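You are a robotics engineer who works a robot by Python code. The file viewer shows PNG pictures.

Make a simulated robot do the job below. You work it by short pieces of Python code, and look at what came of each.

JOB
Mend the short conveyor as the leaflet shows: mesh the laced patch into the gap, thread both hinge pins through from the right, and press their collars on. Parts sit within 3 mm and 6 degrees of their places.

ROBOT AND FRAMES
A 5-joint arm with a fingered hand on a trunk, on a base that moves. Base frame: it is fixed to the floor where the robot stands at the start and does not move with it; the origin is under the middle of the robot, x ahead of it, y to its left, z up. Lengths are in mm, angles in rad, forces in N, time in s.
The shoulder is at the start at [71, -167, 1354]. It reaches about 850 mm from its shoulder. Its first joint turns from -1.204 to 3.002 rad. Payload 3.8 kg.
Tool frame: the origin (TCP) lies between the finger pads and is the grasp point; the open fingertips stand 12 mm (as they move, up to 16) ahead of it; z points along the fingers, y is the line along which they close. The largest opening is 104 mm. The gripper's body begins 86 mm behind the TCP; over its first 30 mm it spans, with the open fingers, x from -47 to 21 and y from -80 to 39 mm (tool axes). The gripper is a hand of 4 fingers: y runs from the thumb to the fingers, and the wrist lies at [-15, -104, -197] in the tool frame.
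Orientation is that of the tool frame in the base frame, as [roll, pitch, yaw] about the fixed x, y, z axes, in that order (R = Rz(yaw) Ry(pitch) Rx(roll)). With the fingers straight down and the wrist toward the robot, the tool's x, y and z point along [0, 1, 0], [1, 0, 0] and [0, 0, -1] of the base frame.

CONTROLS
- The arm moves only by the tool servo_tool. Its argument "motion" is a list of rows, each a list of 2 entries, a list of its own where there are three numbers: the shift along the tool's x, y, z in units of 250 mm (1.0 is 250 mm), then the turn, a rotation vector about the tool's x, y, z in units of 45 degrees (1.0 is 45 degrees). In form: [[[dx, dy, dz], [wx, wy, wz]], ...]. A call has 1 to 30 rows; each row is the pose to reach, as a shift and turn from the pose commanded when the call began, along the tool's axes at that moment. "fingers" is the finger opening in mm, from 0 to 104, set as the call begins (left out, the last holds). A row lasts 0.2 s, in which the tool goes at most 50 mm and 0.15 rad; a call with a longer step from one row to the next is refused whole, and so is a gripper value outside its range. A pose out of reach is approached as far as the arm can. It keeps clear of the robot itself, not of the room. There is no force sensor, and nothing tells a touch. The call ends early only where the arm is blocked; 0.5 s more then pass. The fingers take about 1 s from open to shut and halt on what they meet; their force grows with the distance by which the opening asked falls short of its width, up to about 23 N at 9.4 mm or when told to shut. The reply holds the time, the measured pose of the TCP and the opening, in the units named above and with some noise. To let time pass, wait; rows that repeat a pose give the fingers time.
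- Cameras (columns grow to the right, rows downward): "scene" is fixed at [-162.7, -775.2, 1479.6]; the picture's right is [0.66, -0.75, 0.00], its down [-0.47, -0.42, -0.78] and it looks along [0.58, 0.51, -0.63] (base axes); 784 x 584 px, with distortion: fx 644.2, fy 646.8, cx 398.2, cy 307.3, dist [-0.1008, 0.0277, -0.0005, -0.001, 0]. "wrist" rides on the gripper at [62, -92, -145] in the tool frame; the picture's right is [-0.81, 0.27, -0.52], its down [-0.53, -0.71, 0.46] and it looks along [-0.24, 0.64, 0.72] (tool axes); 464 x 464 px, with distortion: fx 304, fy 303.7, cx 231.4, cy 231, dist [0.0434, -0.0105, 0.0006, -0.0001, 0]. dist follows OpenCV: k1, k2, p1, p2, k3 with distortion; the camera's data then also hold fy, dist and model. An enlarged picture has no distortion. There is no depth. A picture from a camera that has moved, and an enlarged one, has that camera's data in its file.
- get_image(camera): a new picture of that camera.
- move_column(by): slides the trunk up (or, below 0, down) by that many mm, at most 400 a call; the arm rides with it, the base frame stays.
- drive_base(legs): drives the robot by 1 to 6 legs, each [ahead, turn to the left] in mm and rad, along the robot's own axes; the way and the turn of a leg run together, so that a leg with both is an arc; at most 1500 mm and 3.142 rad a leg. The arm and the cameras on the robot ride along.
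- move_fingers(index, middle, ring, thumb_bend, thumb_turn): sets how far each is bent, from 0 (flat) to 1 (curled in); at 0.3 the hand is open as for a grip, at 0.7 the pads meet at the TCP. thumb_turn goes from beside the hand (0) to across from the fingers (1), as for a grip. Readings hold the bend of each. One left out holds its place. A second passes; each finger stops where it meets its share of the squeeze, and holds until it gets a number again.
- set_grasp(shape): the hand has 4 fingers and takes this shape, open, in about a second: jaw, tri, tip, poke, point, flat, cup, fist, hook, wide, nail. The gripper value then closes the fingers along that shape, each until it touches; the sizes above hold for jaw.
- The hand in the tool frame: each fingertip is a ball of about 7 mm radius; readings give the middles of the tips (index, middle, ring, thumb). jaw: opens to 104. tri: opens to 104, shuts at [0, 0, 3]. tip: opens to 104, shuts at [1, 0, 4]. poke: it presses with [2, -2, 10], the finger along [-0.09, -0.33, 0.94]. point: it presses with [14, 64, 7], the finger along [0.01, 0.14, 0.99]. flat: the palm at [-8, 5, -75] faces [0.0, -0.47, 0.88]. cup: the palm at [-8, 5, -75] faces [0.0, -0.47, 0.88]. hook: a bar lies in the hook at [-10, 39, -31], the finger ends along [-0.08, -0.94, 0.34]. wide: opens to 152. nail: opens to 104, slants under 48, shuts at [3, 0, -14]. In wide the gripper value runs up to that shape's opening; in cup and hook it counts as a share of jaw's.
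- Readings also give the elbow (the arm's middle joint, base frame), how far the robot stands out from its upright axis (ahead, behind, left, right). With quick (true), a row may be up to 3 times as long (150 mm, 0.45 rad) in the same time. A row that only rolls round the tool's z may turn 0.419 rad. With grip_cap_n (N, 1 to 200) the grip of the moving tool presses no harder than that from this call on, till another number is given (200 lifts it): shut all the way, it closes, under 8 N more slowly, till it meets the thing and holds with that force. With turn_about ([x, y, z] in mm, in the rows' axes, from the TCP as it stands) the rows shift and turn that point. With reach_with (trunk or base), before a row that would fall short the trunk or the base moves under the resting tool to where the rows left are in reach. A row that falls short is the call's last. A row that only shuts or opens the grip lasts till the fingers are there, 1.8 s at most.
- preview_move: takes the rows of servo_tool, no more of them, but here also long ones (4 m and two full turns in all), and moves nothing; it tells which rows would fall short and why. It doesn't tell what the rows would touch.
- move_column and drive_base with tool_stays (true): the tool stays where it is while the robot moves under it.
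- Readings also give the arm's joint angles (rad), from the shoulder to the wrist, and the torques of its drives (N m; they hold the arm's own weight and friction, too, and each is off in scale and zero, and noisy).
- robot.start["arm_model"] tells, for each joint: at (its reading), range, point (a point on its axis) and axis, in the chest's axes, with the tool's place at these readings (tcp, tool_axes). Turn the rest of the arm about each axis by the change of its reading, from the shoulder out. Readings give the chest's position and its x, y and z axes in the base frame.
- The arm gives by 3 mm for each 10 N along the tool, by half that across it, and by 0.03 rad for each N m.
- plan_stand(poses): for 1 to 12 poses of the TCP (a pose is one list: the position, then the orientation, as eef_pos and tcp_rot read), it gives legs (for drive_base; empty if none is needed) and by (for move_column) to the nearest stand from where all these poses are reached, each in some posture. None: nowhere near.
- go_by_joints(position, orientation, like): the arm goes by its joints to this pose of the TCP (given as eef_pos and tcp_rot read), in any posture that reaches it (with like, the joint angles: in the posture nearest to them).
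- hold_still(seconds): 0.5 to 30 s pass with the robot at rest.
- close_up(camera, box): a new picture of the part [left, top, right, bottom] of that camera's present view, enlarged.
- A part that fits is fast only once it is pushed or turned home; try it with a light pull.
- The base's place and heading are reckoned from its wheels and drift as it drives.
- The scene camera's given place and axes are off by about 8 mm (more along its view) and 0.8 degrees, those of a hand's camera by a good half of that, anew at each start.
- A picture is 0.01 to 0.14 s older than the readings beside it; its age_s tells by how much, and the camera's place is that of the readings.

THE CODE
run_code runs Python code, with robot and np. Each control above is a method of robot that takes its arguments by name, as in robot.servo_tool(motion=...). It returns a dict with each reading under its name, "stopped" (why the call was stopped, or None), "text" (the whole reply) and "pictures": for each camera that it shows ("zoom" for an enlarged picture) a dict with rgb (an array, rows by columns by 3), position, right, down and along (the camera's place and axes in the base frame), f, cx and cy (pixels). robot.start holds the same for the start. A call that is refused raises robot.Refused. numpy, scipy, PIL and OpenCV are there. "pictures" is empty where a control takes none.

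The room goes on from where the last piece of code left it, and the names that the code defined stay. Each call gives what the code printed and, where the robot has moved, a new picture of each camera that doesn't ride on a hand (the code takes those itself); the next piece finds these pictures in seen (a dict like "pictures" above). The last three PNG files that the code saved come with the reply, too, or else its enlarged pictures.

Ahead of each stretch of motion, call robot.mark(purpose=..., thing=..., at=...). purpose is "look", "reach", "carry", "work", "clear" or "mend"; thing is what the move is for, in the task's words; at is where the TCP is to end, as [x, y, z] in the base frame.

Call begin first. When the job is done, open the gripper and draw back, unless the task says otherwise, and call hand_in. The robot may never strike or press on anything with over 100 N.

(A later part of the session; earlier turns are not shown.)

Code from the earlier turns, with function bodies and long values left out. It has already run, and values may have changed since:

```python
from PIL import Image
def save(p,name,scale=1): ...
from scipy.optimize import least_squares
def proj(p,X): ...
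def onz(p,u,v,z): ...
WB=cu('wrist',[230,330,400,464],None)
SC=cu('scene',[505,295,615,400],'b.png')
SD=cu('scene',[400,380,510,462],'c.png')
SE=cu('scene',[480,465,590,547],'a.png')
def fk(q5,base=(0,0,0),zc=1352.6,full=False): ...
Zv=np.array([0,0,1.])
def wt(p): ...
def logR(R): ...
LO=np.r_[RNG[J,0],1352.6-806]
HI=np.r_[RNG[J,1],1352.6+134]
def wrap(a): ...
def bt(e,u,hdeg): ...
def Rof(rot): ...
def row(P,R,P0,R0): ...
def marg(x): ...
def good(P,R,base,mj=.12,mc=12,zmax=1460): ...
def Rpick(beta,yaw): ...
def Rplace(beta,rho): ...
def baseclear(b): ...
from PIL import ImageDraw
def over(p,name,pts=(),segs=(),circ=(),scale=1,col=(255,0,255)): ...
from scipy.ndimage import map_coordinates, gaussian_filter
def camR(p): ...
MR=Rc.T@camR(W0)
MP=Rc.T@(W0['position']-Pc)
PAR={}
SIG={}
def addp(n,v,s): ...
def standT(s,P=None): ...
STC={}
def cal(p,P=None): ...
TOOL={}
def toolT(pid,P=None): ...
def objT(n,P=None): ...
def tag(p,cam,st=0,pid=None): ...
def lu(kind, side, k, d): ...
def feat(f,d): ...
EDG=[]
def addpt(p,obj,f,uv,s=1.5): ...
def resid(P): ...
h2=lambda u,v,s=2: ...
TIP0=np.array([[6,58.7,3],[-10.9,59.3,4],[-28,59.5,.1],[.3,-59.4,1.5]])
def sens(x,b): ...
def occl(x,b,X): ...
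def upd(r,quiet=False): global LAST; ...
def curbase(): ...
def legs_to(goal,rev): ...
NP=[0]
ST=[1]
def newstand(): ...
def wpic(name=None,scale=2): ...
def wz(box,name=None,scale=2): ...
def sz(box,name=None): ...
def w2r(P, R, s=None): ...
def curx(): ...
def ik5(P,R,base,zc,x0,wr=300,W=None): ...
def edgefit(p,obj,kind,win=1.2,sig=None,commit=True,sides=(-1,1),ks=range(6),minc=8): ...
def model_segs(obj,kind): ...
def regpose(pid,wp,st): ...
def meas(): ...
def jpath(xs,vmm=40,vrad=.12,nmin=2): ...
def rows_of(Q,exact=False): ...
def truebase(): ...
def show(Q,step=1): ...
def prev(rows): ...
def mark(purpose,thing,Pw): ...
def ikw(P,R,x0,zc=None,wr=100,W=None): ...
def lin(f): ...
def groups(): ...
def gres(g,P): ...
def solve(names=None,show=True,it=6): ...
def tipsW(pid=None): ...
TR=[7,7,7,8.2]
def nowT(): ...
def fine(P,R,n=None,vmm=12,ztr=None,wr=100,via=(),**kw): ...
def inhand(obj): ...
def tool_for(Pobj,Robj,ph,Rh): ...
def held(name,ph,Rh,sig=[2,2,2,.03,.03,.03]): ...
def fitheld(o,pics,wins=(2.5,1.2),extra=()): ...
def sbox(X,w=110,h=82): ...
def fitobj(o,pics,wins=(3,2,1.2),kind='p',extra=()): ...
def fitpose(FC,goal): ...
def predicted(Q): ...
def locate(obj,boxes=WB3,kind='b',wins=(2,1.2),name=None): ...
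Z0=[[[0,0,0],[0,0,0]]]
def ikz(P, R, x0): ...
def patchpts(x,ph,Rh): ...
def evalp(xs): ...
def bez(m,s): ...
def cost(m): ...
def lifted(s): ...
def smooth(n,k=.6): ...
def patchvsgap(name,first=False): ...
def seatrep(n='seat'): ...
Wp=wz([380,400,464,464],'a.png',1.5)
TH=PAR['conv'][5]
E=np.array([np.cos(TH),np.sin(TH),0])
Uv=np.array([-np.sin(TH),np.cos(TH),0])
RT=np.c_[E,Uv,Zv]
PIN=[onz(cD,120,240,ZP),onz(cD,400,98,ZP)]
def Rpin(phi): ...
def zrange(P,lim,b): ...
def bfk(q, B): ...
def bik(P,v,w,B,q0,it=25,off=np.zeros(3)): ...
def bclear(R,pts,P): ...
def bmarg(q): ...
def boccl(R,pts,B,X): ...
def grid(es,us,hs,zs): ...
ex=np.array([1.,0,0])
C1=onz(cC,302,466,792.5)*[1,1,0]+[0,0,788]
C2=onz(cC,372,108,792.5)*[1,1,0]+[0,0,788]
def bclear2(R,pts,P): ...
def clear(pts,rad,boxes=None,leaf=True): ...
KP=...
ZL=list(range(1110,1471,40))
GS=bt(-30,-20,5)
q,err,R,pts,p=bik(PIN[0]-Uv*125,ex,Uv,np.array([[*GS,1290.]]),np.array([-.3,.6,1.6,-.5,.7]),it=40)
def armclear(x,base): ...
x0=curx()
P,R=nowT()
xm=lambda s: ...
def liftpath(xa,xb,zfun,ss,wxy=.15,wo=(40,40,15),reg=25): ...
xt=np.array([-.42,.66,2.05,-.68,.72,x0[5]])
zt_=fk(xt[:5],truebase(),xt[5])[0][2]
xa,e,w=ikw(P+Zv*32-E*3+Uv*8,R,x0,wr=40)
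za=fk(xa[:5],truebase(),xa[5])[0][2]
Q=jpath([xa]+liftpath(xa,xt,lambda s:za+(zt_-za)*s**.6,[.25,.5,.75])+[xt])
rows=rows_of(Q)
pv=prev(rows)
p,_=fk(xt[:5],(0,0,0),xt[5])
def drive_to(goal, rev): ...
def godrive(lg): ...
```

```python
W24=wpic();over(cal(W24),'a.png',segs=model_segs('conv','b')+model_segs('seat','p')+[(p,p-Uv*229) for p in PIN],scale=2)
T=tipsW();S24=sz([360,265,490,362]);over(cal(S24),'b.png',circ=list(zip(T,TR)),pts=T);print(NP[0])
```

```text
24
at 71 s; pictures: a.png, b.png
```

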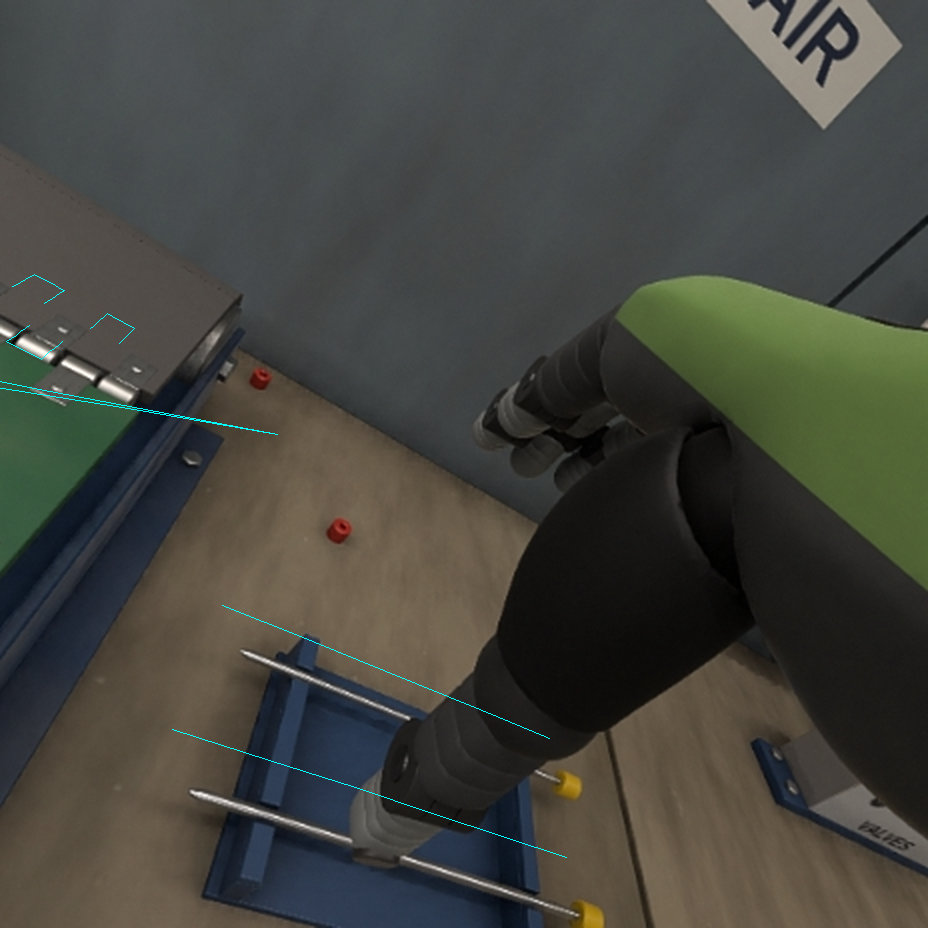

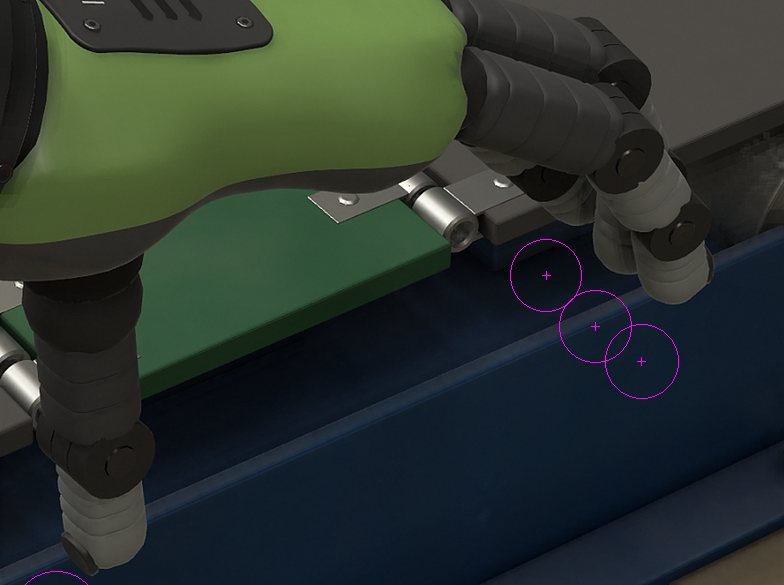

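```python
addp('pinA0',[*PIN[0],0,0,TH],[5,5,5,.002,1e-4,.02]);addp('pinB0',[*PIN[1],0,0,TH],[5,5,5,.002,1e-4,.02])
addp('col1',[*C1[:2],792.5,0,0,0],[5,5,2,1e-4,1e-4,1e-4]);addp('col2',[*C2[:2],792.5,0,0,0],[8,8,1,1e-4,1e-4,1e-4])
O0=('xyz',[0,0,0]);HE=('xyz',[0,-229.3,0])
addpt(SD,'pinA0',O0,(120,240));addpt(SD,'pinB0',O0,(400,98));addpt(SE,'pinA0',HE,(357,489),2);addpt(SE,'pinB0',HE,(644,292),2)
addpt(Wp,'pinB0',O0,h2(62,378,1.5));addpt(WB,'pinB0',O0,h2(555,651),1)
addpt(SC,'col1',O0,(302,466));addpt(SC,'col2',O0,(372,108));addpt(WB,'col1',O0,h2(730,286),1)
for o_,f,s in [('conv',('riv','b',1,5),(137,370)),('conv',('riv','b',1,4),(64,331)),('seat',('riv','p',1,5),(57,389)),('pinB0',O0,(242,652)),('pinA0',O0,(191,793)),('col1',O0,(343,526)),('col2',O0,(263,374))]: addpt(W24,o_,f,h2(*s),.7)
for t_,s in zip(TIP0[1:],[(630,238),(678,268),(104,527)]): addpt(S24,('tool',24),('xyz',t_),s,3)
solve(['st2','pn24','pinA0','pinB0','col1','col2'],it=10)
tb=truebase();print('stand',wt([tb[0],tb[1],0]).round(),np.degrees(tb[2]-TH).round(1))
Za=wz([0,135,160,295]);over(cal(Za),'a.png',segs=model_segs('conv','b')+model_segs('seat','p'),pts=[PAR['col2'][:3]],scale=2)
Zb=wz([80,300,244,464]);over(cal(Zb),'b.png',pts=[PAR['pinA0'][:3],PAR['pinB0'][:3]],scale=2)
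Zc=wz([115,175,195,285]);over(cal(Zc),'c.png',pts=[PAR['col1'][:3],PAR['col2'][:3]],scale=2)
```

```text
rms 0.5 n 38 max 1.3
st2 [4.6038, 0.9386, 0.0148] +- [1.444, 1.32, 0.003]
pinA0 [331.7914, -405.5891, 805.0644, -0.0001, -0.0, -0.2566] +- [0.582, 0.361, 0.822, 0.002, 0.0, 0.002]
pinB0 [399.1767, -423.4966, 805.407, -0.0005, -0.0, -0.2585] +- [0.169, 0.198, 0.249, 0.002, 0.0, 0.002]
col1 [522.1718, -498.4715, 792.4993, 0.0, 0.0, 0.0] +- [0.484, 0.346, 0.494, 0.0, 0.0, 0.0]
col2 [672.7996, -433.5221, 792.5057, 0.0, 0.0, 0.0] +- [1.177, 0.574, 0.84, 0.0, 0.0, 0.0]
stand [-34. -17.   0.] 2.6
at 71 s; pictures: a.png, b.png, c.png
```

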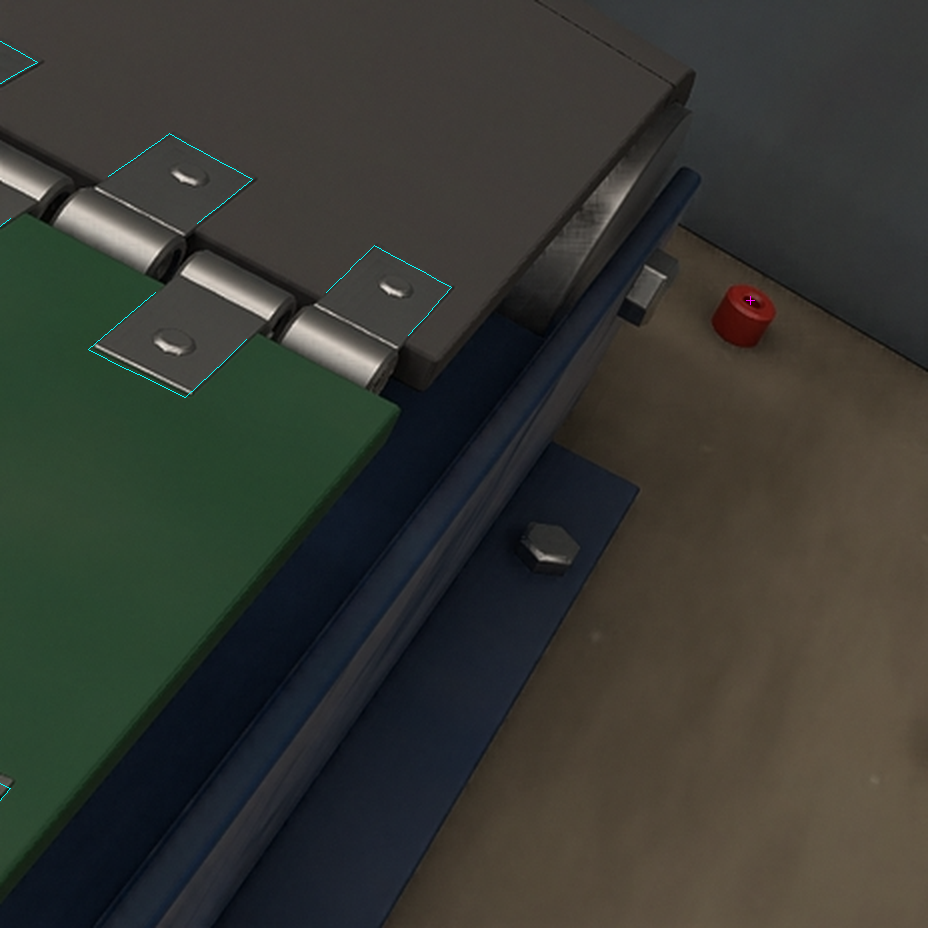

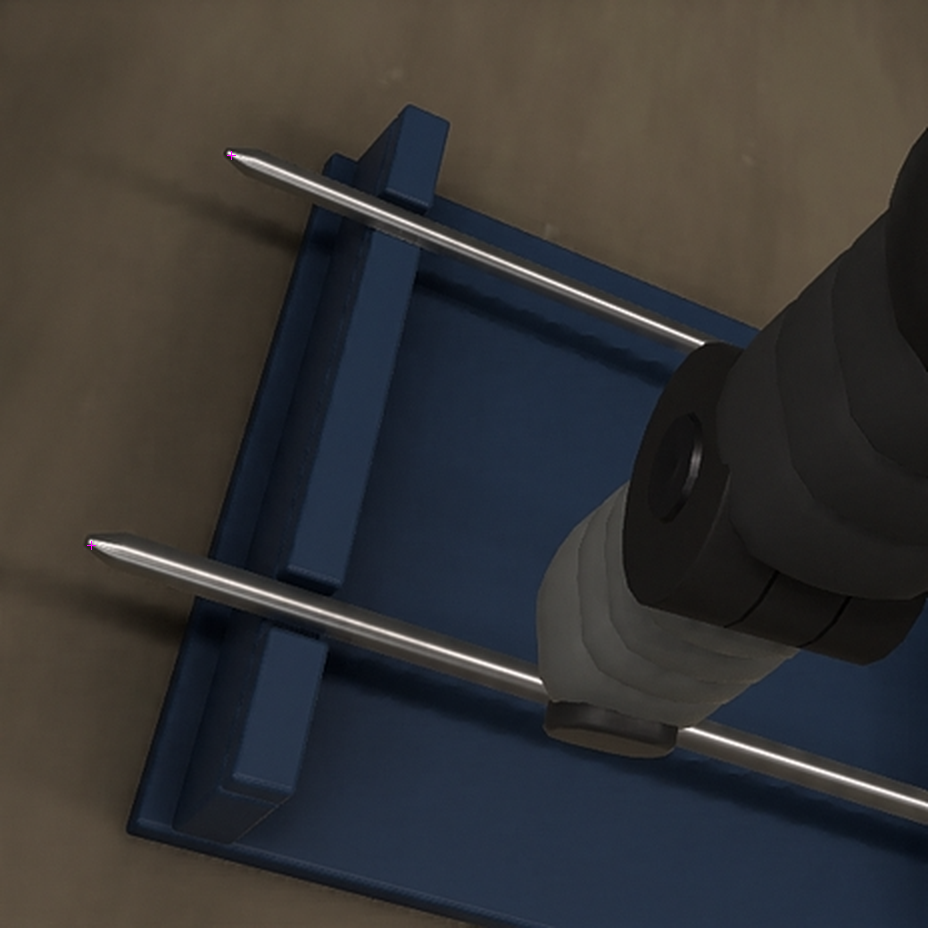

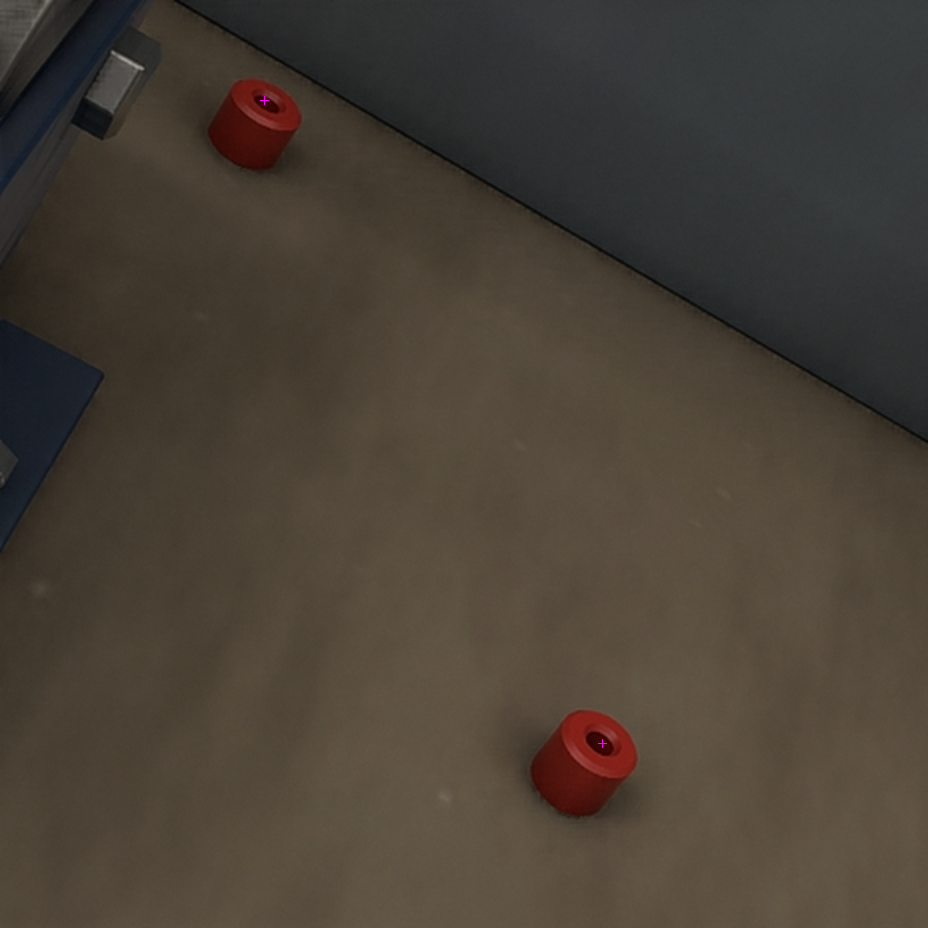

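```python
for o_,s in [('pinB0',(229,154)),('pinA0',(89,542))]: addpt(Zb,o_,O0,h2(*s),1)
for o_,s in [('col2',(265,101)),('col1',(603,743))]: addpt(Zc,o_,O0,h2(*s),1)
for o_,f,s in [('conv',('riv','b',1,5),(396,288)),('conv',('riv','b',1,4),(189,175)),('seat',('riv','p',1,5),(174,341))]: addpt(Za,o_,f,h2(*s),1)
solve(show=['sc','wc','st2','pn24','conv','seat','pinA0','pinB0','col1','col2'])
PIN=[PAR['pinA0'][:3].copy(),PAR['pinB0'][:3].copy()];print([wt(p) for p in PIN],wt(PAR['col1'][:3]),wt(PAR['col2'][:3]),wt(PAR['conv'][:3]))
cZ=cal(Zc);print('wall',wt(onz(cZ,*h2(180,0),780)),wt(onz(cZ,*h2(927,441),780)))
ZL=list(range(1070,1471,40));print(ZL)
B=np.array([[*truebase(),z] for z in ZL])
for i,(P,lim) in enumerate(KP):
    q,err,R,pts,p=bik(P,ex,Uv,B,np.array([-.3,.6,1.6,-.5,.7]),it=40);phi=np.degrees(np.arctan2(R[:,:,2]@E,-R[:,2,2]));oc=boccl(R,pts,B,P+Uv*(138 if i in(2,4) else 0))
    print('  ',i,' '.join('%4d/%3d%s'%(a,c,'*' if m<.2 else ' ') if e<1 else '    -    ' for a,c,m,e in zip(phi,oc,bmarg(q),err)))
mark('reach','near hinge pin',PIN[0]-Uv*125)
r=upd(robot.set_grasp(shape='tri'))
S25=sz([340,255,490,367],'b.png');W25=wpic('a.png')
```

```text
rms 0.36 n 1984 max 2.4
sc [0.0128, 0.0149, -0.0057, 11.086, -3.316, -7.8914] +- [0.0, 0.001, 0.001, 1.264, 0.936, 0.597]
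wc [-0.0101, 0.0063, -0.0008, -0.4096, -0.9481, 9.605] +- [0.001, 0.001, 0.001, 0.273, 0.248, 0.203]
st2 [2.8506, -0.2117, 0.0178] +- [1.213, 1.259, 0.003]
pn24 [-0.0008, -0.0008, -0.0, 0.0064, 0.0009, 0.1469] +- [0.001, 0.001, 0.001, 0.3, 0.3, 0.267]
conv [424.3474, -227.8261, 887.8354, 0.0, -0.0001, -0.2564] +- [0.454, 0.42, 0.197, 0.0, 0.0, 0.002]
seat [423.5942, -228.1865, 887.7425, 0.0003, 0.0012, -0.2516] +- [0.466, 0.435, 0.219, 0.001, 0.001, 0.002]
pinA0 [331.7264, -405.4555, 804.7775, -0.0, -0.0, -0.2571] +- [0.753, 0.503, 0.61, 0.002, 0.0, 0.003]
pinB0 [399.074, -423.3575, 805.067, -0.0004, -0.0, -0.2586] +- [0.694, 0.493, 0.392, 0.002, 0.0, 0.003]
col1 [522.0656, -498.4645, 792.342, 0.0, 0.0, 0.0] +- [0.868, 0.613, 0.536, 0.0, 0.0, 0.0]
col2 [673.3482, -433.2211, 791.8794, 0.0, 0.0, 0.0] +- [1.152, 0.778, 0.669, 0.0, 0.0, 0.0]
[array([ 423.427, -308.458,  804.777]), array([ 493.113, -308.758,  805.067])] [ 631.093 -350.344  792.342] [ 760.976 -248.985  791.879] [ 468.15  -113.187  887.835]
wall [ 798.654 -223.909  780.   ] [ 797.23  -415.934  780.   ]
[1070, 1110, 1150, 1190, 1230, 1270, 1310, 1350, 1390, 1430, 1470]
   0     -         -         -       13/ -1    21/  3    25/  7    28/ 11    33/ 17    41/ 29      -         -    
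   1     -       25/  1    30/  7    33/ 11    35/ 14    38/ 18    42/ 23      -         -         -         -    
   2     -         -         -         -       12/-21    19/  0    21/  4    23/  9    25/ 12    27/ 15    30/ 20 
   3     -         -         -       29/ 29*   27/ 28*   25/ 27    23/ 26    23/ 26    22/ 26    22/ 26    22/ 26 
   4   42/ 33    42/ 32    41/ 31    40/ 30    40/ 30    40/ 30    40/ 30    41/ 32    43/ 35    48/ 43      -    
   5   50/ 37*   46/ 34    44/ 31    41/ 29    39/ 27    37/ 26    36/ 25    35/ 24    35/ 24    35/ 24    36/ 25 
t 71.7 stop None tcp(e,u,z) [ 402.5 -328.6  981.4] rot [2.789, 0.008, 1.2] gap 102.8 
  q [-0.412, 0.653, 0.0, 2.046, 0.0, -0.682, 0.716] chest [-41.8, -8.9, 1420.4] base [-42.0, -10.9, -0.225] 
  tips [[8.9, 58.1, 3.1], [-9.2, 59.2, 3.4], [-24.6, -7.2, -52.1], [-0.5, -58.9, 1.5]] bend [0.31, 0.3, 0.93, 0.33, 0.97] tq [1.74, 5.89, 0.13, 5.79, 0.0, 0.56, 0.05]
at 72 s; pictures: scene, b.png, a.png
```

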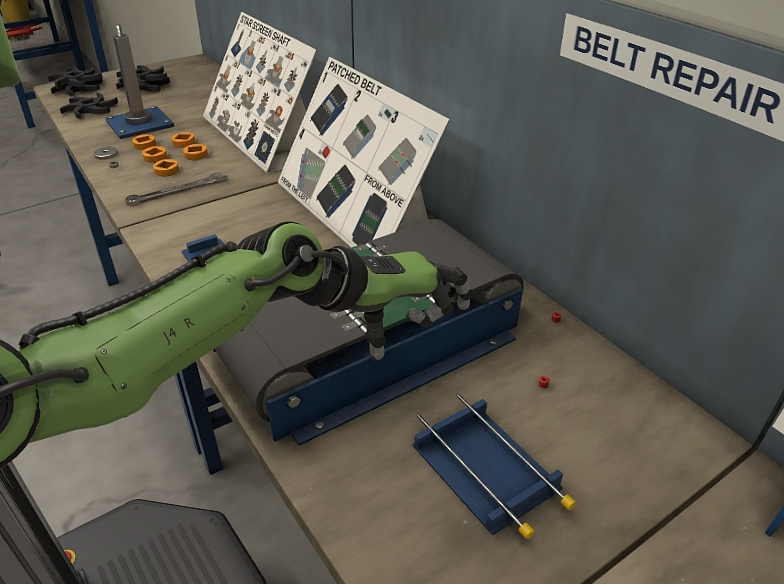

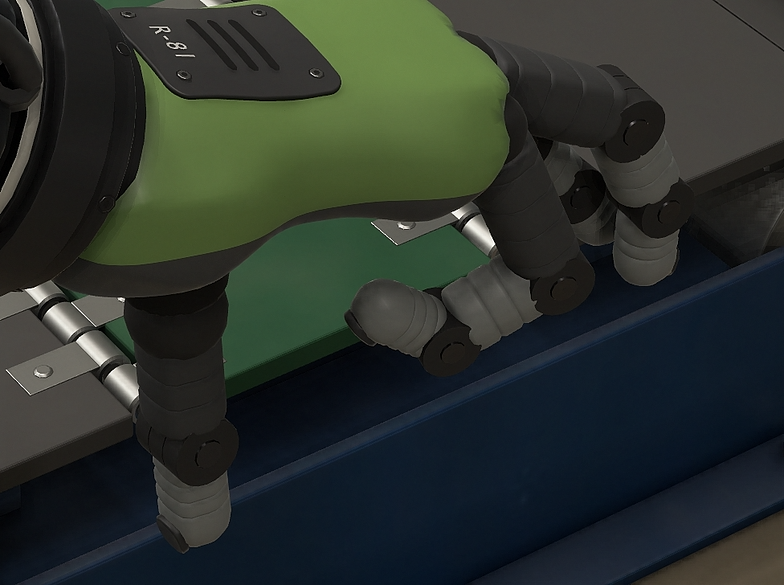

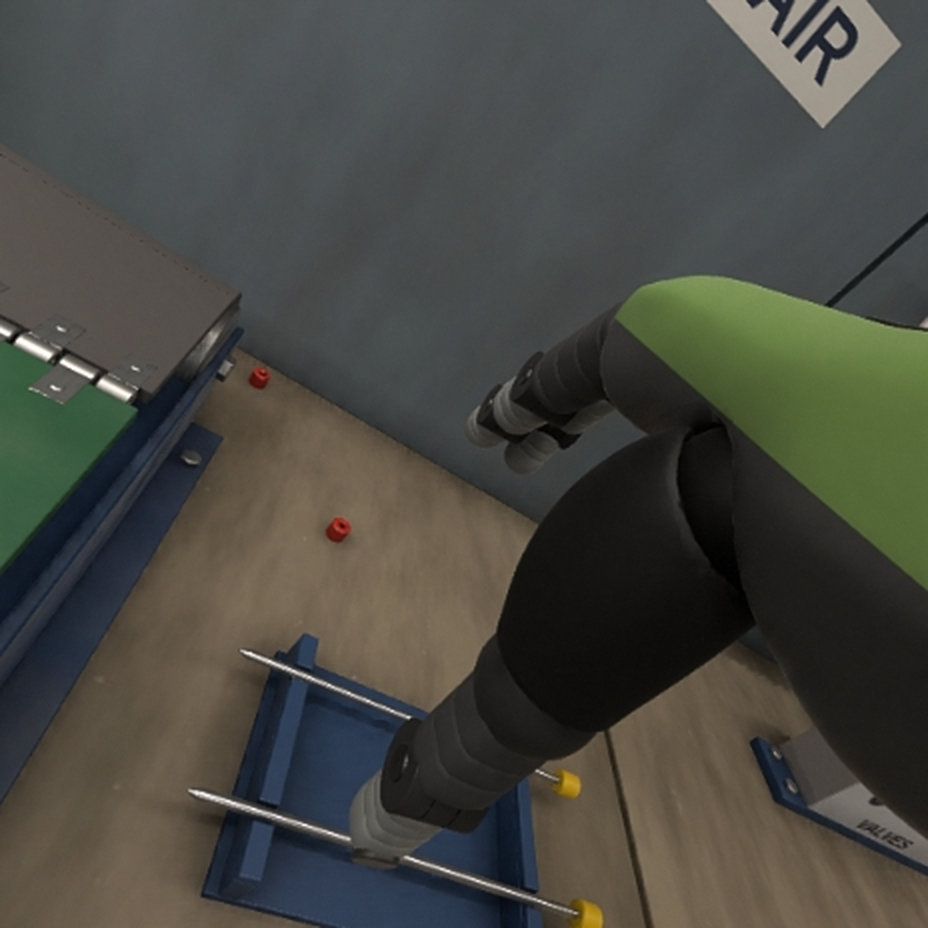

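```python
def ikfree(P,v,w,zc,q0,off=np.zeros(3)):
    q,err,R,pts,p=bik(P,v,w,np.array([[*truebase(),zc]]),np.array(q0[:5]),it=30,off=off);return np.r_[q[0],zc],err[0],R[0],p[0]
GO=np.array([0,0,3.])   # where the pin should lie in the tool frame
tp,Rp=objT('pinA0');G1=tp-Rp[:,1]*122
xg,e,Rg,Pg=ikfree(G1,ex,Rp[:,1],1265.,[-.5,.9,1.6,-.2,.9],GO);print(xg,e,wt(Rg[:,2]))
xh,e,Rh_,Ph=ikfree(G1-Rg[:,2]*25,ex,Rp[:,1],1265.,xg,GO);print(xh,e,wt(Rh_[:,2]))
x1=xh.copy();x1[5]=curx()[5]
Q=jpath([x1]);show(Q,2);rows=rows_of(Q);pv=prev(rows);print(len(rows),pv)
if pv.startswith('every'):
    r=upd(robot.servo_tool(motion=rows,fingers=20),True)
    r=upd(robot.move_column(by=float(1265-curx()[5])))
    W26=wpic();T=tipsW();over(cal(W26),'a.png',segs=[(p,p-Uv*229) for p in PIN],circ=list(zip(T,TR)),scale=2)
    S26=sz(sbox(G1,130,97));over(cal(S26),'b.png',circ=list(zip(T,TR)));print(NP[0],(T-G1)@RT)
```

```text
[  -0.469    0.932    1.686   -0.17     0.955 1265.   ] 1.1855368955327346e-13 [ 0.412 -0.001 -0.911]
[  -0.555    1.088    1.797   -0.273    1.115 1265.   ] 2.816337368349047e-13 [ 0.342 -0.001 -0.94 ]
[  -0.44    0.74    2.     -0.6     0.79 1420.4 ] [ 411. -343.  978.] z [ 0.35 -0.04 -0.94] x [ 0.09  1.   -0.01] clr 144
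[  -0.53    1.      1.84   -0.35    1.04 1420.4 ] [ 411. -411.  981.] z [ 0.35 -0.01 -0.94] x [ 0.03  1.   -0.01] clr 169
[  -0.56    1.09    1.8    -0.27    1.11 1420.4 ] [ 412. -430.  986.] z [ 0.34 -0.   -0.94] x [ 0.  1. -0.] clr 174
4 every row is in reach
t 75.5 stop None tcp(e,u,z) [ 401.6 -437.1  832.1] rot [2.791, 0.0, 1.298] gap 19.7 
  q [-0.553, 1.082, 0.0, 1.798, 0.0, -0.274, 1.11] chest [-42.0, -8.5, 1265.7] base [-42.0, -10.9, -0.225] 
  tips [[8.3, 16.8, 4.1], [-9.1, 17.0, 4.1], [-24.7, -7.1, -55.4], [-0.4, -17.9, 3.1]] bend [0.62, 0.62, 0.95, 0.62, 1.0] tq [2.16, 8.44, 0.16, 2.81, 0.02, 0.4, 0.01]
26 [[  5.29    8.603  29.853]
 [  5.416  -8.797  29.972]
 [-37.603 -24.104  77.716]
 [-27.697  -0.011  18.973]]
at 76 s; pictures: scene, a.png, b.png
```

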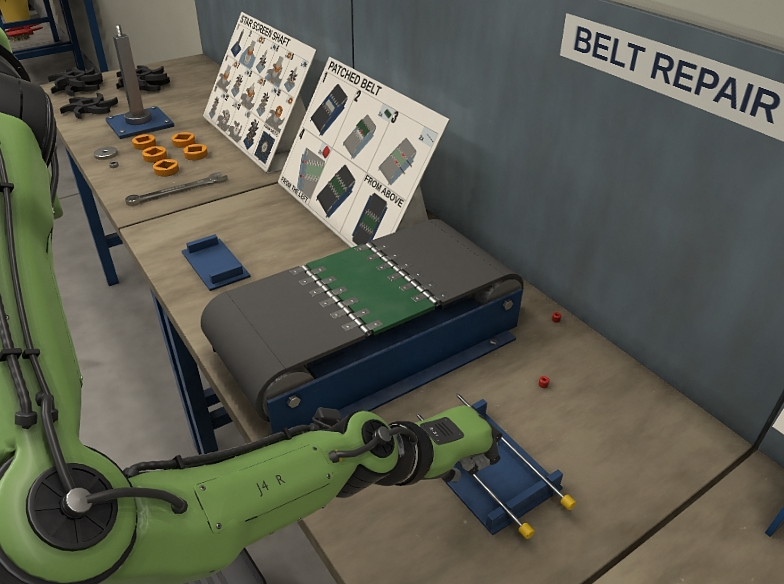

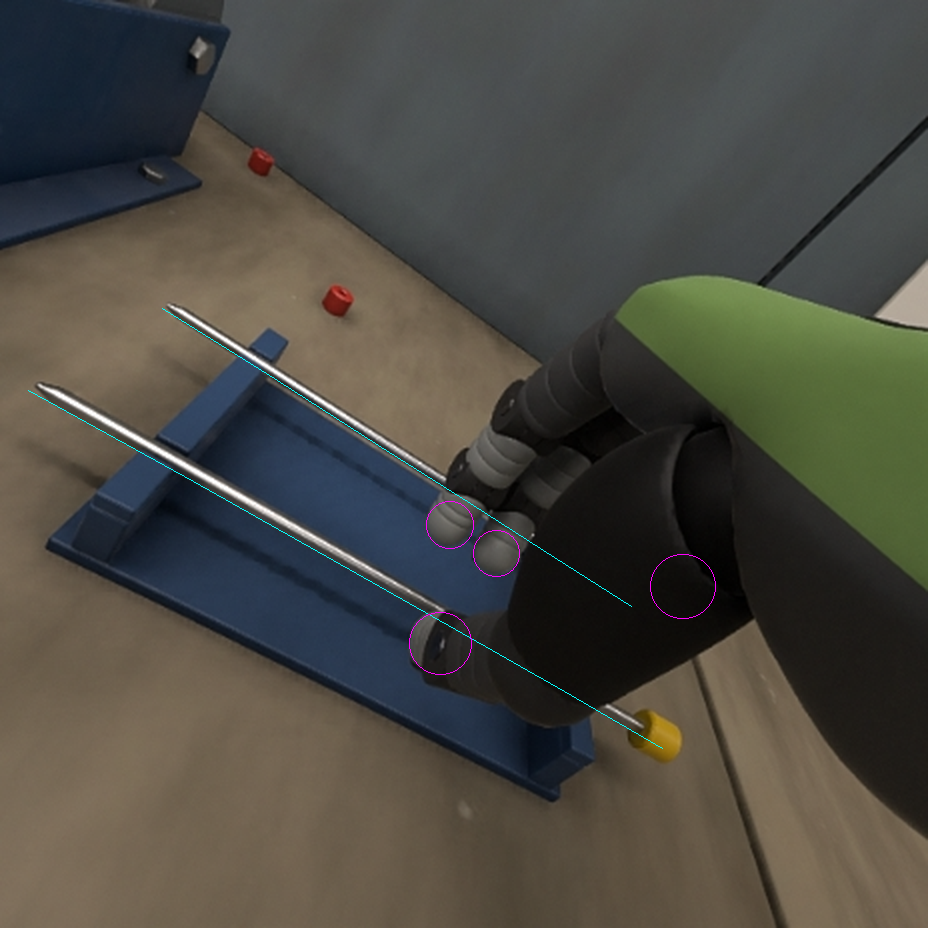

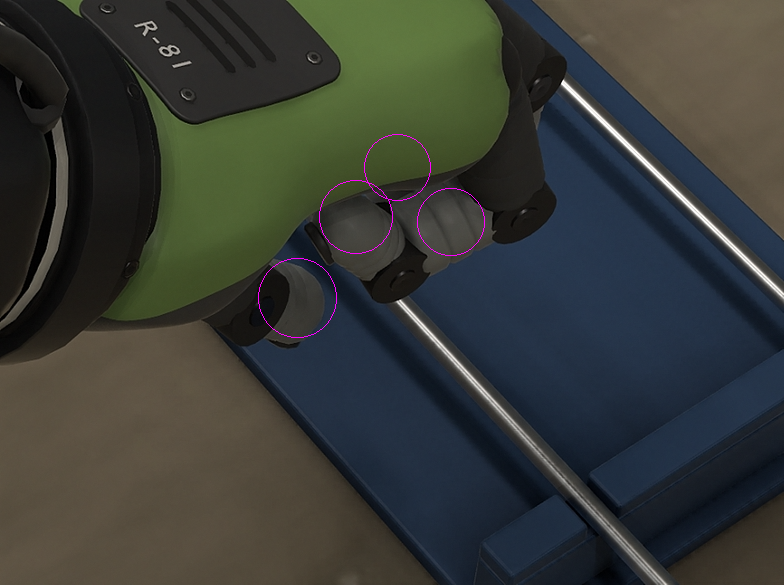

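```python
def regpose(pid,wp,st):
    R=camR(wp)@MR.T;TOOL[pid]=(wp['position']-R@MP,R,st,np.array(wp['position']));addp('pn%s'%pid,[0]*6,[.002]*3+[.6]*3)
for k in ('pn24','pn25','pn26'): SIG[k][:]=[.002]*3+[.6]*3
PR=2.05
def pinfit(p,obj,ss,win=3.,half=6,commit=True):
    c=cal(p);t,R=objT(obj);g=gaussian_filter(p['rgb'].astype(float),(.8,.8,0));H,W_=g.shape[:2];out=[]
    for s in ss:
        X=t-R[:,1]*s;a,b=proj(c,[X+R[:,1]*half,X-R[:,1]*half]);L=np.linalg.norm(b-a);tt=(b-a)/L;n=np.array([tt[1],-tt[0]]);m=proj(c,X)[0]
        v=X-c['position'];side=np.cross(v,R[:,1]);side/=np.linalg.norm(side);rp=abs((proj(c,X+side*PR)[0]-m)@n);sc=rp/PR
        w=win*sc+rp+4;os_=np.arange(-w,w+.01,.25);Q=m+os_[:,None,None]*n+np.linspace(-.5,.5,15)[None,:,None]*L*tt
        if Q[...,0].min()<1 or Q[...,1].min()<1 or Q[...,0].max()>W_-2 or Q[...,1].max()>H-2: continue
        I=np.stack([map_coordinates(g[...,k],[Q[...,1],Q[...,0]],order=1).mean(1) for k in range(3)],1)
        ch=np.c_[(I[:,0]-I[:,2])*2.5,(I[:,1]-I[:,2])*1.5,np.log(I.mean(1)+10)*25];gr=np.linalg.norm(np.gradient(ch,axis=0),axis=1)
        cs=np.arange(-win*sc,win*sc,.25);f=lambda x:np.interp(x,os_,gr)
        score=np.sqrt(f(cs-rp)*f(cs+rp));pk=np.array([I.mean(1)[np.abs(os_-c_)<rp*.85].max()-np.interp([c_-rp-2.5,c_+rp+2.5],os_,I.mean(1)).min() for c_ in cs])
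        score=score*(pk>15);i=score.argmax()
        if score[i]>.25 and 0<i<len(cs)-1: out.append((s,m+n*cs[i],cs[i]/sc,score[i],sc))
    if commit:
        EDG[:]=[e for e in EDG if not(e[0] is p and e[1]==obj)]
        for s,uv,d,q,sc in out: EDG.append((p,obj,('xyz',[0,-s+10,0]),('xyz',[0,-s-10,0]),uv[None],max(.6,.2*sc)))
    print([(int(s),round(d,1)) for s,uv,d,q,sc in out]);return out
def mark_pts(p,name,uvs,scale=1,**kw):
    over(cal(p),name,scale=scale,**kw);im=Image.open(name);d=ImageDraw.Draw(im)
    for u,v in uvs:
        u,v=(u+.5)*scale-.5,(v+.5)*scale-.5;d.ellipse([u-2,v-2,u+2,v+2],fill=(255,0,0))
    im.save(name)
Za=wz([5,135,165,295]);Zb=wz([110,60,210,160]);Zc=wz([100,190,250,340])
o1=pinfit(Za,'pinA0',[15,22,52,62,72],win=4)+pinfit(Za,'pinB0',[15,22,55,65],win=4);o2=pinfit(Zc,'pinA0',[72,82,92,102],win=4)+pinfit(Zc,'pinB0',[70,80,90,100],win=4)
mark_pts(Za,'a.png',[o[1] for o in o1],2);save(Zb,'b.png',1.5);mark_pts(Zc,'c.png',[o[1] for o in o2],1.5)
```

```text
[(15, np.float64(2.8)), (22, np.float64(2.9)), (52, np.float64(2.7)), (62, np.float64(2.7)), (72, np.float64(2.7))]
[(15, np.float64(2.5)), (22, np.float64(1.4)), (55, np.float64(1.5))]
[(72, np.float64(2.7)), (82, np.float64(2.7)), (92, np.float64(2.7)), (102, np.float64(2.7))]
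[(70, np.float64(1.5)), (80, np.float64(1.6)), (90, np.float64(1.5)), (100, np.float64(1.5))]
at 76 s; pictures: a.png, b.png, c.png
```

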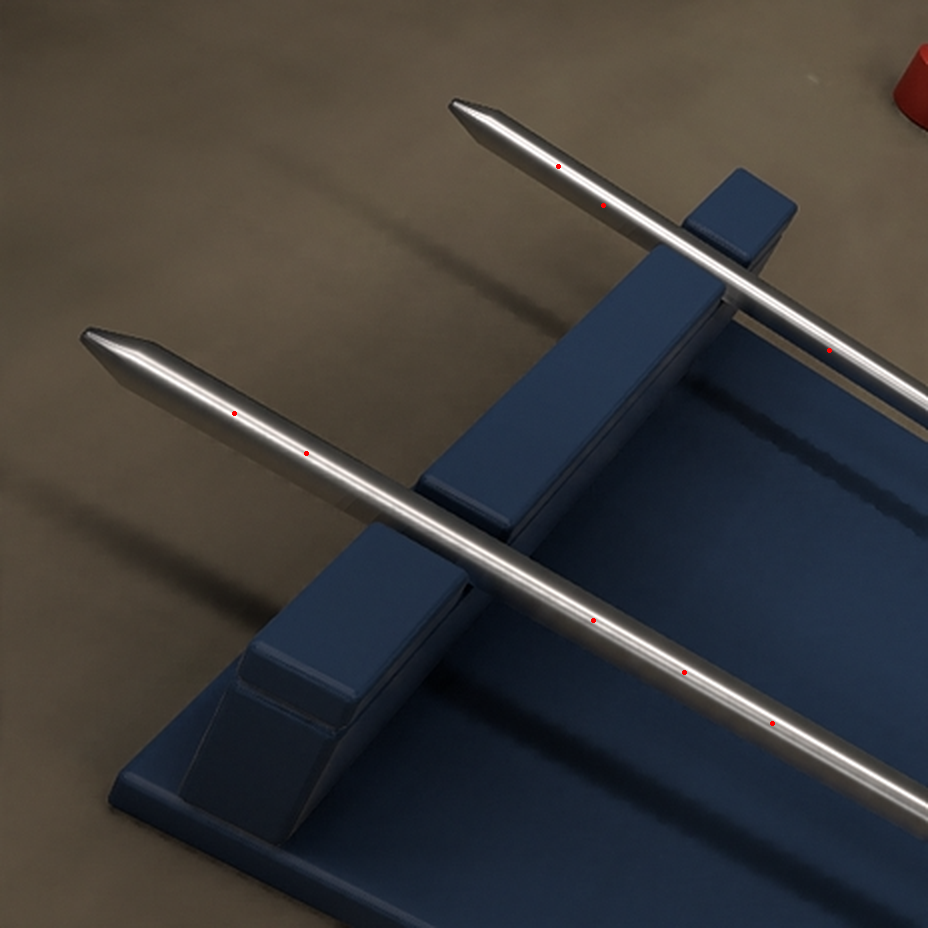

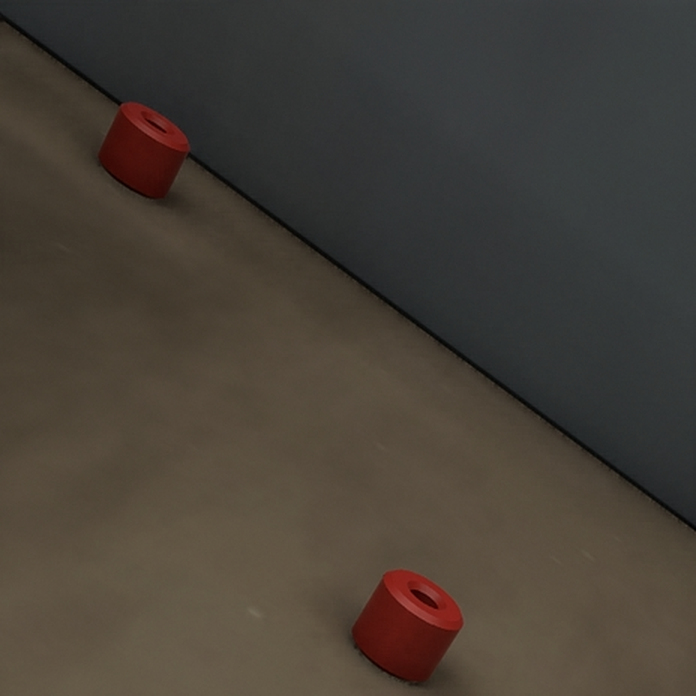

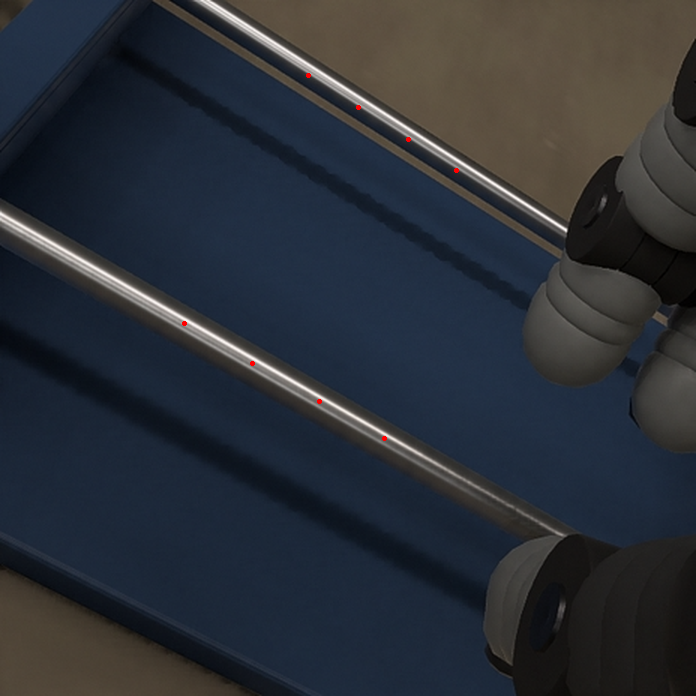

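```python
EDG[:]=[e for e in EDG if e[1]!='pinB0']
PR=2.25
addpt(Za,'pinA0',O0,h2(85,333),1);addpt(Za,'pinB0',O0,h2(453,103),1);addpt(Zb,'col1',O0,h2(427,596,1.5),1);addpt(Zb,'col2',O0,h2(157,122,1.5),1)
solve(['st2','pn24','pn26','pinA0','pinB0','col1','col2'],show=False)
pinfit(Za,'pinA0',[15,22,52,62,72],win=1);pinfit(Zc,'pinA0',[72,82,92,102],win=1)
for p_,ss in ((SD,[15,22,52,62,72,85]),(SE,[140,155,170,200,207])):
    pinfit(p_,'pinA0',ss,win=1);pinfit(p_,'pinB0',ss,win=1)
solve(show=['sc','wc','st2','pn24','pn26','conv','pinA0','pinB0','col1','col2'])
tp,Rp=objT('pinA0');G1=tp-Rp[:,1]*122;T=tipsW();print((T-G1)@RT)
def pinmove(Pend,w,off,v=ex,n=None,vmm=10,via=()):
    """straight move of the held point 'off' (tool frame) with tool vector v turned onto w; roll about it is free"""
    P0,R0=nowT();b=curbase();x=curx();Pk,Rk=fk(x[:5],b,x[5]);Rs,_=standT(ST[0])
    A=P0+R0@off;w0=R0@v;pts=[A]+list(via)+[Pend];L=np.cumsum([0]+[np.linalg.norm(c-a) for a,c in zip(pts[:-1],pts[1:])])
    ang=np.arccos(np.clip(w0@w,-1,1));n=n or max(2,int(np.ceil(max(L[-1]/vmm,ang/.06))));Q=[];rows=[];q=x[:5];B=np.array([[*b,x[5]]])
    Rc_=Rk@R0.T   # true world -> model
    for s in smooth(n):
        p=np.array([np.interp(s*L[-1],L,[a[i] for a in pts]) for i in range(3)]);ww=w0+(w-w0)*s;ww/=np.linalg.norm(ww)
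        qq,err,R,_,pp=bik(Pk+Rk@off+Rs.T@(p-A),v,Rc_@ww,B,q,it=12,off=off);q=qq[0];Q.append(np.r_[q,x[5]]);rows.append(row(pp[0],R[0],Pk,Rk))
        if err[0]>.3: print('!! err',s,err)
    print('n',n,'end',Q[-1].round(2),'marg',round(float(bmarg(np.array(Q)[:,:5]).min()),2),'z',wt(Rs@R[0][:,2]).round(2));return rows,np.array(Q)
GO=np.array([0,0,3.])
rows,Q=pinmove(G1,Rp[:,1],GO,vmm=7);pv=prev(rows);print(pv)
if pv.startswith('every'):
    r=upd(robot.servo_tool(motion=rows))
    W27=wpic();Za=wz([0,100,160,260]);Zc=wz([120,190,270,340])
    o1=pinfit(Za,'pinA0',[15,22,52,62,72]);o2=pinfit(Zc,'pinA0',[72,82,92,102]);solve(['pn27'],show=['pn27'])
    T=tipsW();P,R=nowT();print('pin in tool',R.T@(G1-P),R.T@Rp[:,1])
    mark_pts(Za,'a.png',[o[1] for o in o1],1.5,pts=[tp]);mark_pts(Zc,'c.png',[o[1] for o in o2],2,circ=list(zip(T,TR)))
```

```text
[(15, np.float64(-0.0)), (22, np.float64(-0.1)), (52, np.float64(-0.2)), (62, np.float64(-0.2)), (72, np.float64(-0.2))]
[(72, np.float64(-0.2)), (82, np.float64(-0.2)), (92, np.float64(-0.2)), (102, np.float64(-0.2))]
[(15, np.float64(0.1)), (22, np.float64(0.1)), (52, np.float64(0.1)), (62, np.float64(-0.1)), (72, np.float64(-0.2)), (85, np.float64(-0.1))]
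[(15, np.float64(0.1)), (22, np.float64(0.2)), (52, np.float64(0.3)), (62, np.float64(0.4)), (72, np.float64(0.4)), (85, np.float64(0.3))]
[(155, np.float64(-0.1)), (170, np.float64(-0.2)), (200, np.float64(-0.0)), (207, np.float64(-0.6))]
[(170, np.float64(0.5)), (200, np.float64(0.6)), (207, np.float64(0.5))]
rms 0.36 n 2020 max 2.4
sc [0.0127, 0.0148, -0.0059, 11.2206, -3.379, -7.7545] +- [0.0, 0.001, 0.001, 1.26, 0.934, 0.605]
wc [-0.01, 0.0063, -0.0009, -0.4429, -0.918, 9.5678] +- [0.001, 0.001, 0.001, 0.271, 0.246, 0.201]
st2 [1.2558, -0.5729, 0.0191] +- [1.146, 1.161, 0.002]
pn24 [-0.0015, -0.0014, 0.0, 0.6715, -0.2667, 0.4809] +- [0.001, 0.001, 0.002, 0.513, 0.483, 0.405]
pn26 [0.0017, 0.0014, 0.0009, -0.6485, 0.2695, -0.7103] +- [0.002, 0.001, 0.002, 0.514, 0.483, 0.481]
conv [424.3621, -227.8514, 887.9151, 0.0, -0.0001, -0.2561] +- [0.453, 0.419, 0.196, 0.0, 0.0, 0.002]
pinA0 [331.3265, -405.7192, 805.6792, -0.0006, -0.0, -0.2577] +- [0.71, 0.495, 0.523, 0.002, 0.0, 0.002]
pinB0 [399.1967, -423.4905, 805.2199, -0.0006, -0.0, -0.256] +- [0.679, 0.48, 0.347, 0.002, 0.0, 0.002]
col1 [522.0895, -498.5916, 792.7024, 0.0, 0.0, 0.0] +- [0.86, 0.591, 0.453, 0.0, 0.0, 0.0]
col2 [673.621, -433.2437, 792.0303, 0.0, 0.0, 0.0] +- [1.095, 0.762, 0.578, 0.0, 0.0, 0.0]
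[[  3.923   9.155  27.826]
 [  4.087  -8.245  27.923]
 [-38.811 -23.706  75.726]
 [-29.065   0.481  16.994]]
n 4 end [  -0.46    0.92    1.68   -0.16    0.95 1265.7 ] marg 0.62 z [ 0.42  0.   -0.91]
every row is in reach
t 76.7 stop None tcp(e,u,z) [ 412.8 -438.2  807.7] rot [2.71, 0.001, 1.297] gap 19.7 
  q [-0.459, 0.92, 0.0, 1.679, 0.0, -0.162, 0.941] chest [-41.8, -8.9, 1265.6] base [-42.0, -10.9, -0.225] 
  tips [[8.3, 16.8, 4.1], [-9.1, 17.0, 4.1], [-24.7, -7.1, -55.4], [-0.4, -17.9, 3.1]] bend [0.62, 0.62, 0.95, 0.62, 1.0] tq [2.08, 8.57, 0.18, 4.02, 0.0, 0.39, 0.03]
[(15, np.float64(-0.2)), (22, np.float64(-0.3)), (52, np.float64(0.1)), (62, np.float64(0.1))]
[(72, np.float64(0.1)), (82, np.float64(0.1)), (92, np.float64(0.1)), (102, np.float64(0.2))]
rms 0.51 n 8 max 1.2
pn27 [0.0014, -0.0004, -0.001, -0.0092, 0.0026, -0.0142] +- [0.002, 0.002, 0.002, 0.529, 0.595, 0.414]
pin in tool [-1.136 -0.424  1.372] [ 1.     0.002 -0.   ]
at 77 s; pictures: scene, a.png, c.png
```

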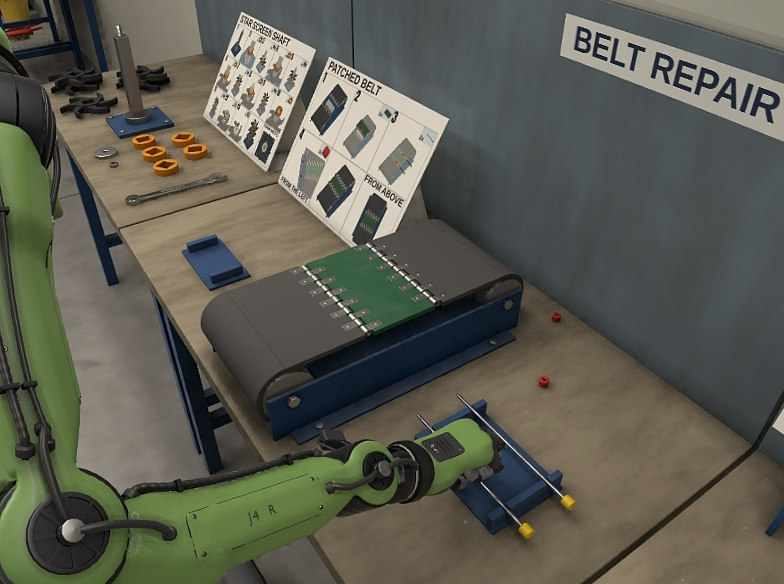

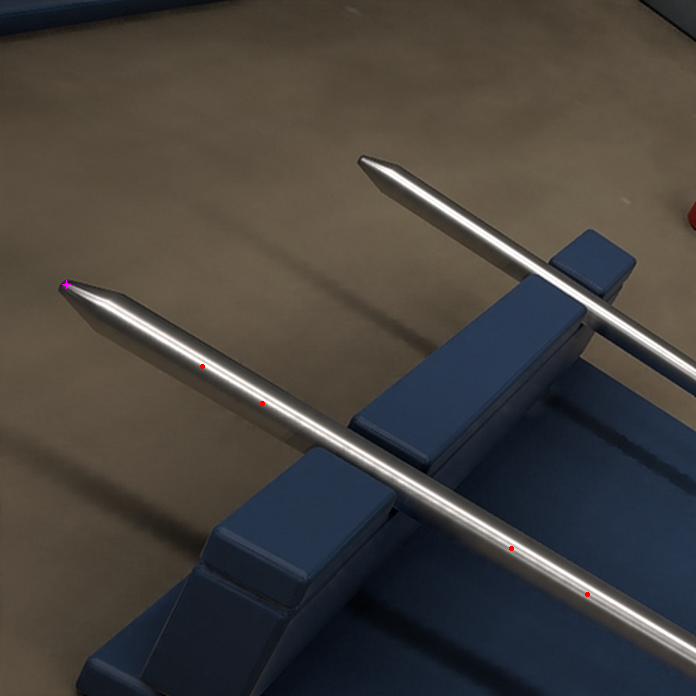

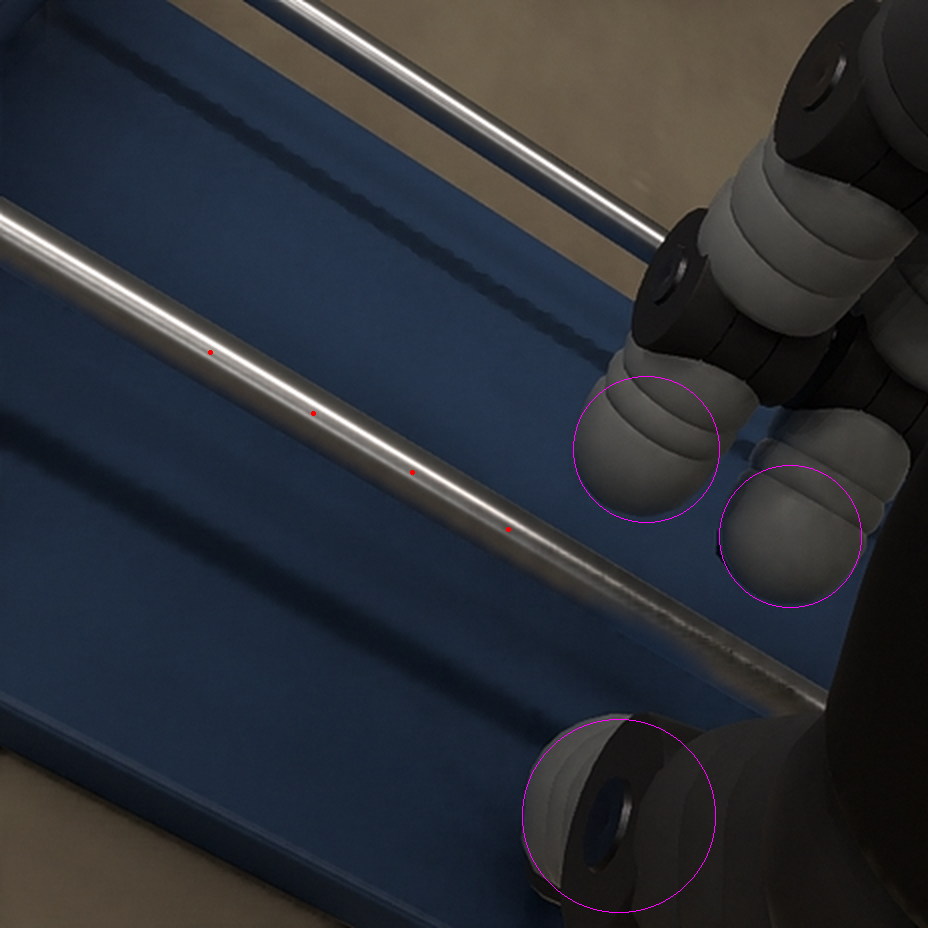

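```python
r=upd(robot.servo_tool(motion=Z0,fingers=0))
W28=wpic()
ph,Rh=inhand('pinA0');o=held('p28',ph,Rh,[4,4,4,.05,.05,.05])
Za=wz([0,100,160,260]);Zc=wz([120,190,270,340]);Zh=wz([280,300,400,420]);S28=sz(sbox(G1-Uv*50,130,97))
o1=pinfit(Za,o,[15,22,52,62,72]);o2=pinfit(Zc,o,[72,82,92,102]);o3=pinfit(S28,o,[155,170,200,207])
T=tipsW()
mark_pts(Za,'a.png',[a[1] for a in o1],1.5,pts=[tp]);mark_pts(Zc,'c.png',[a[1] for a in o2],2,circ=list(zip(T,TR)));mark_pts(S28,'b.png',[a[1] for a in o3],pts=[tp-Rp[:,1]*229.3])
```

```text
t 78.0 stop None tcp(e,u,z) [ 413.  -438.3  807.5] rot [2.71, 0.001, 1.297] gap 0.4 
  q [-0.459, 0.92, 0.0, 1.679, 0.0, -0.164, 0.941] chest [-41.5, -8.8, 1265.1] base [-42.0, -10.9, -0.225] 
  tips [[5.6, 4.5, 4.8], [-8.6, 2.9, 1.9], [-25.1, -6.5, -58.5], [0.6, -3.5, 1.2]] bend [0.71, 0.71, 0.97, 0.72, 1.0] tq [1.56, 8.5, 0.16, 3.87, 0.01, 0.51, 0.07]
[]
[]
[(155, np.float64(1.7)), (170, np.float64(1.3)), (200, np.float64(0.8)), (207, np.float64(-2.7))]
at 78 s; pictures: scene, a.png, c.png, b.png
```

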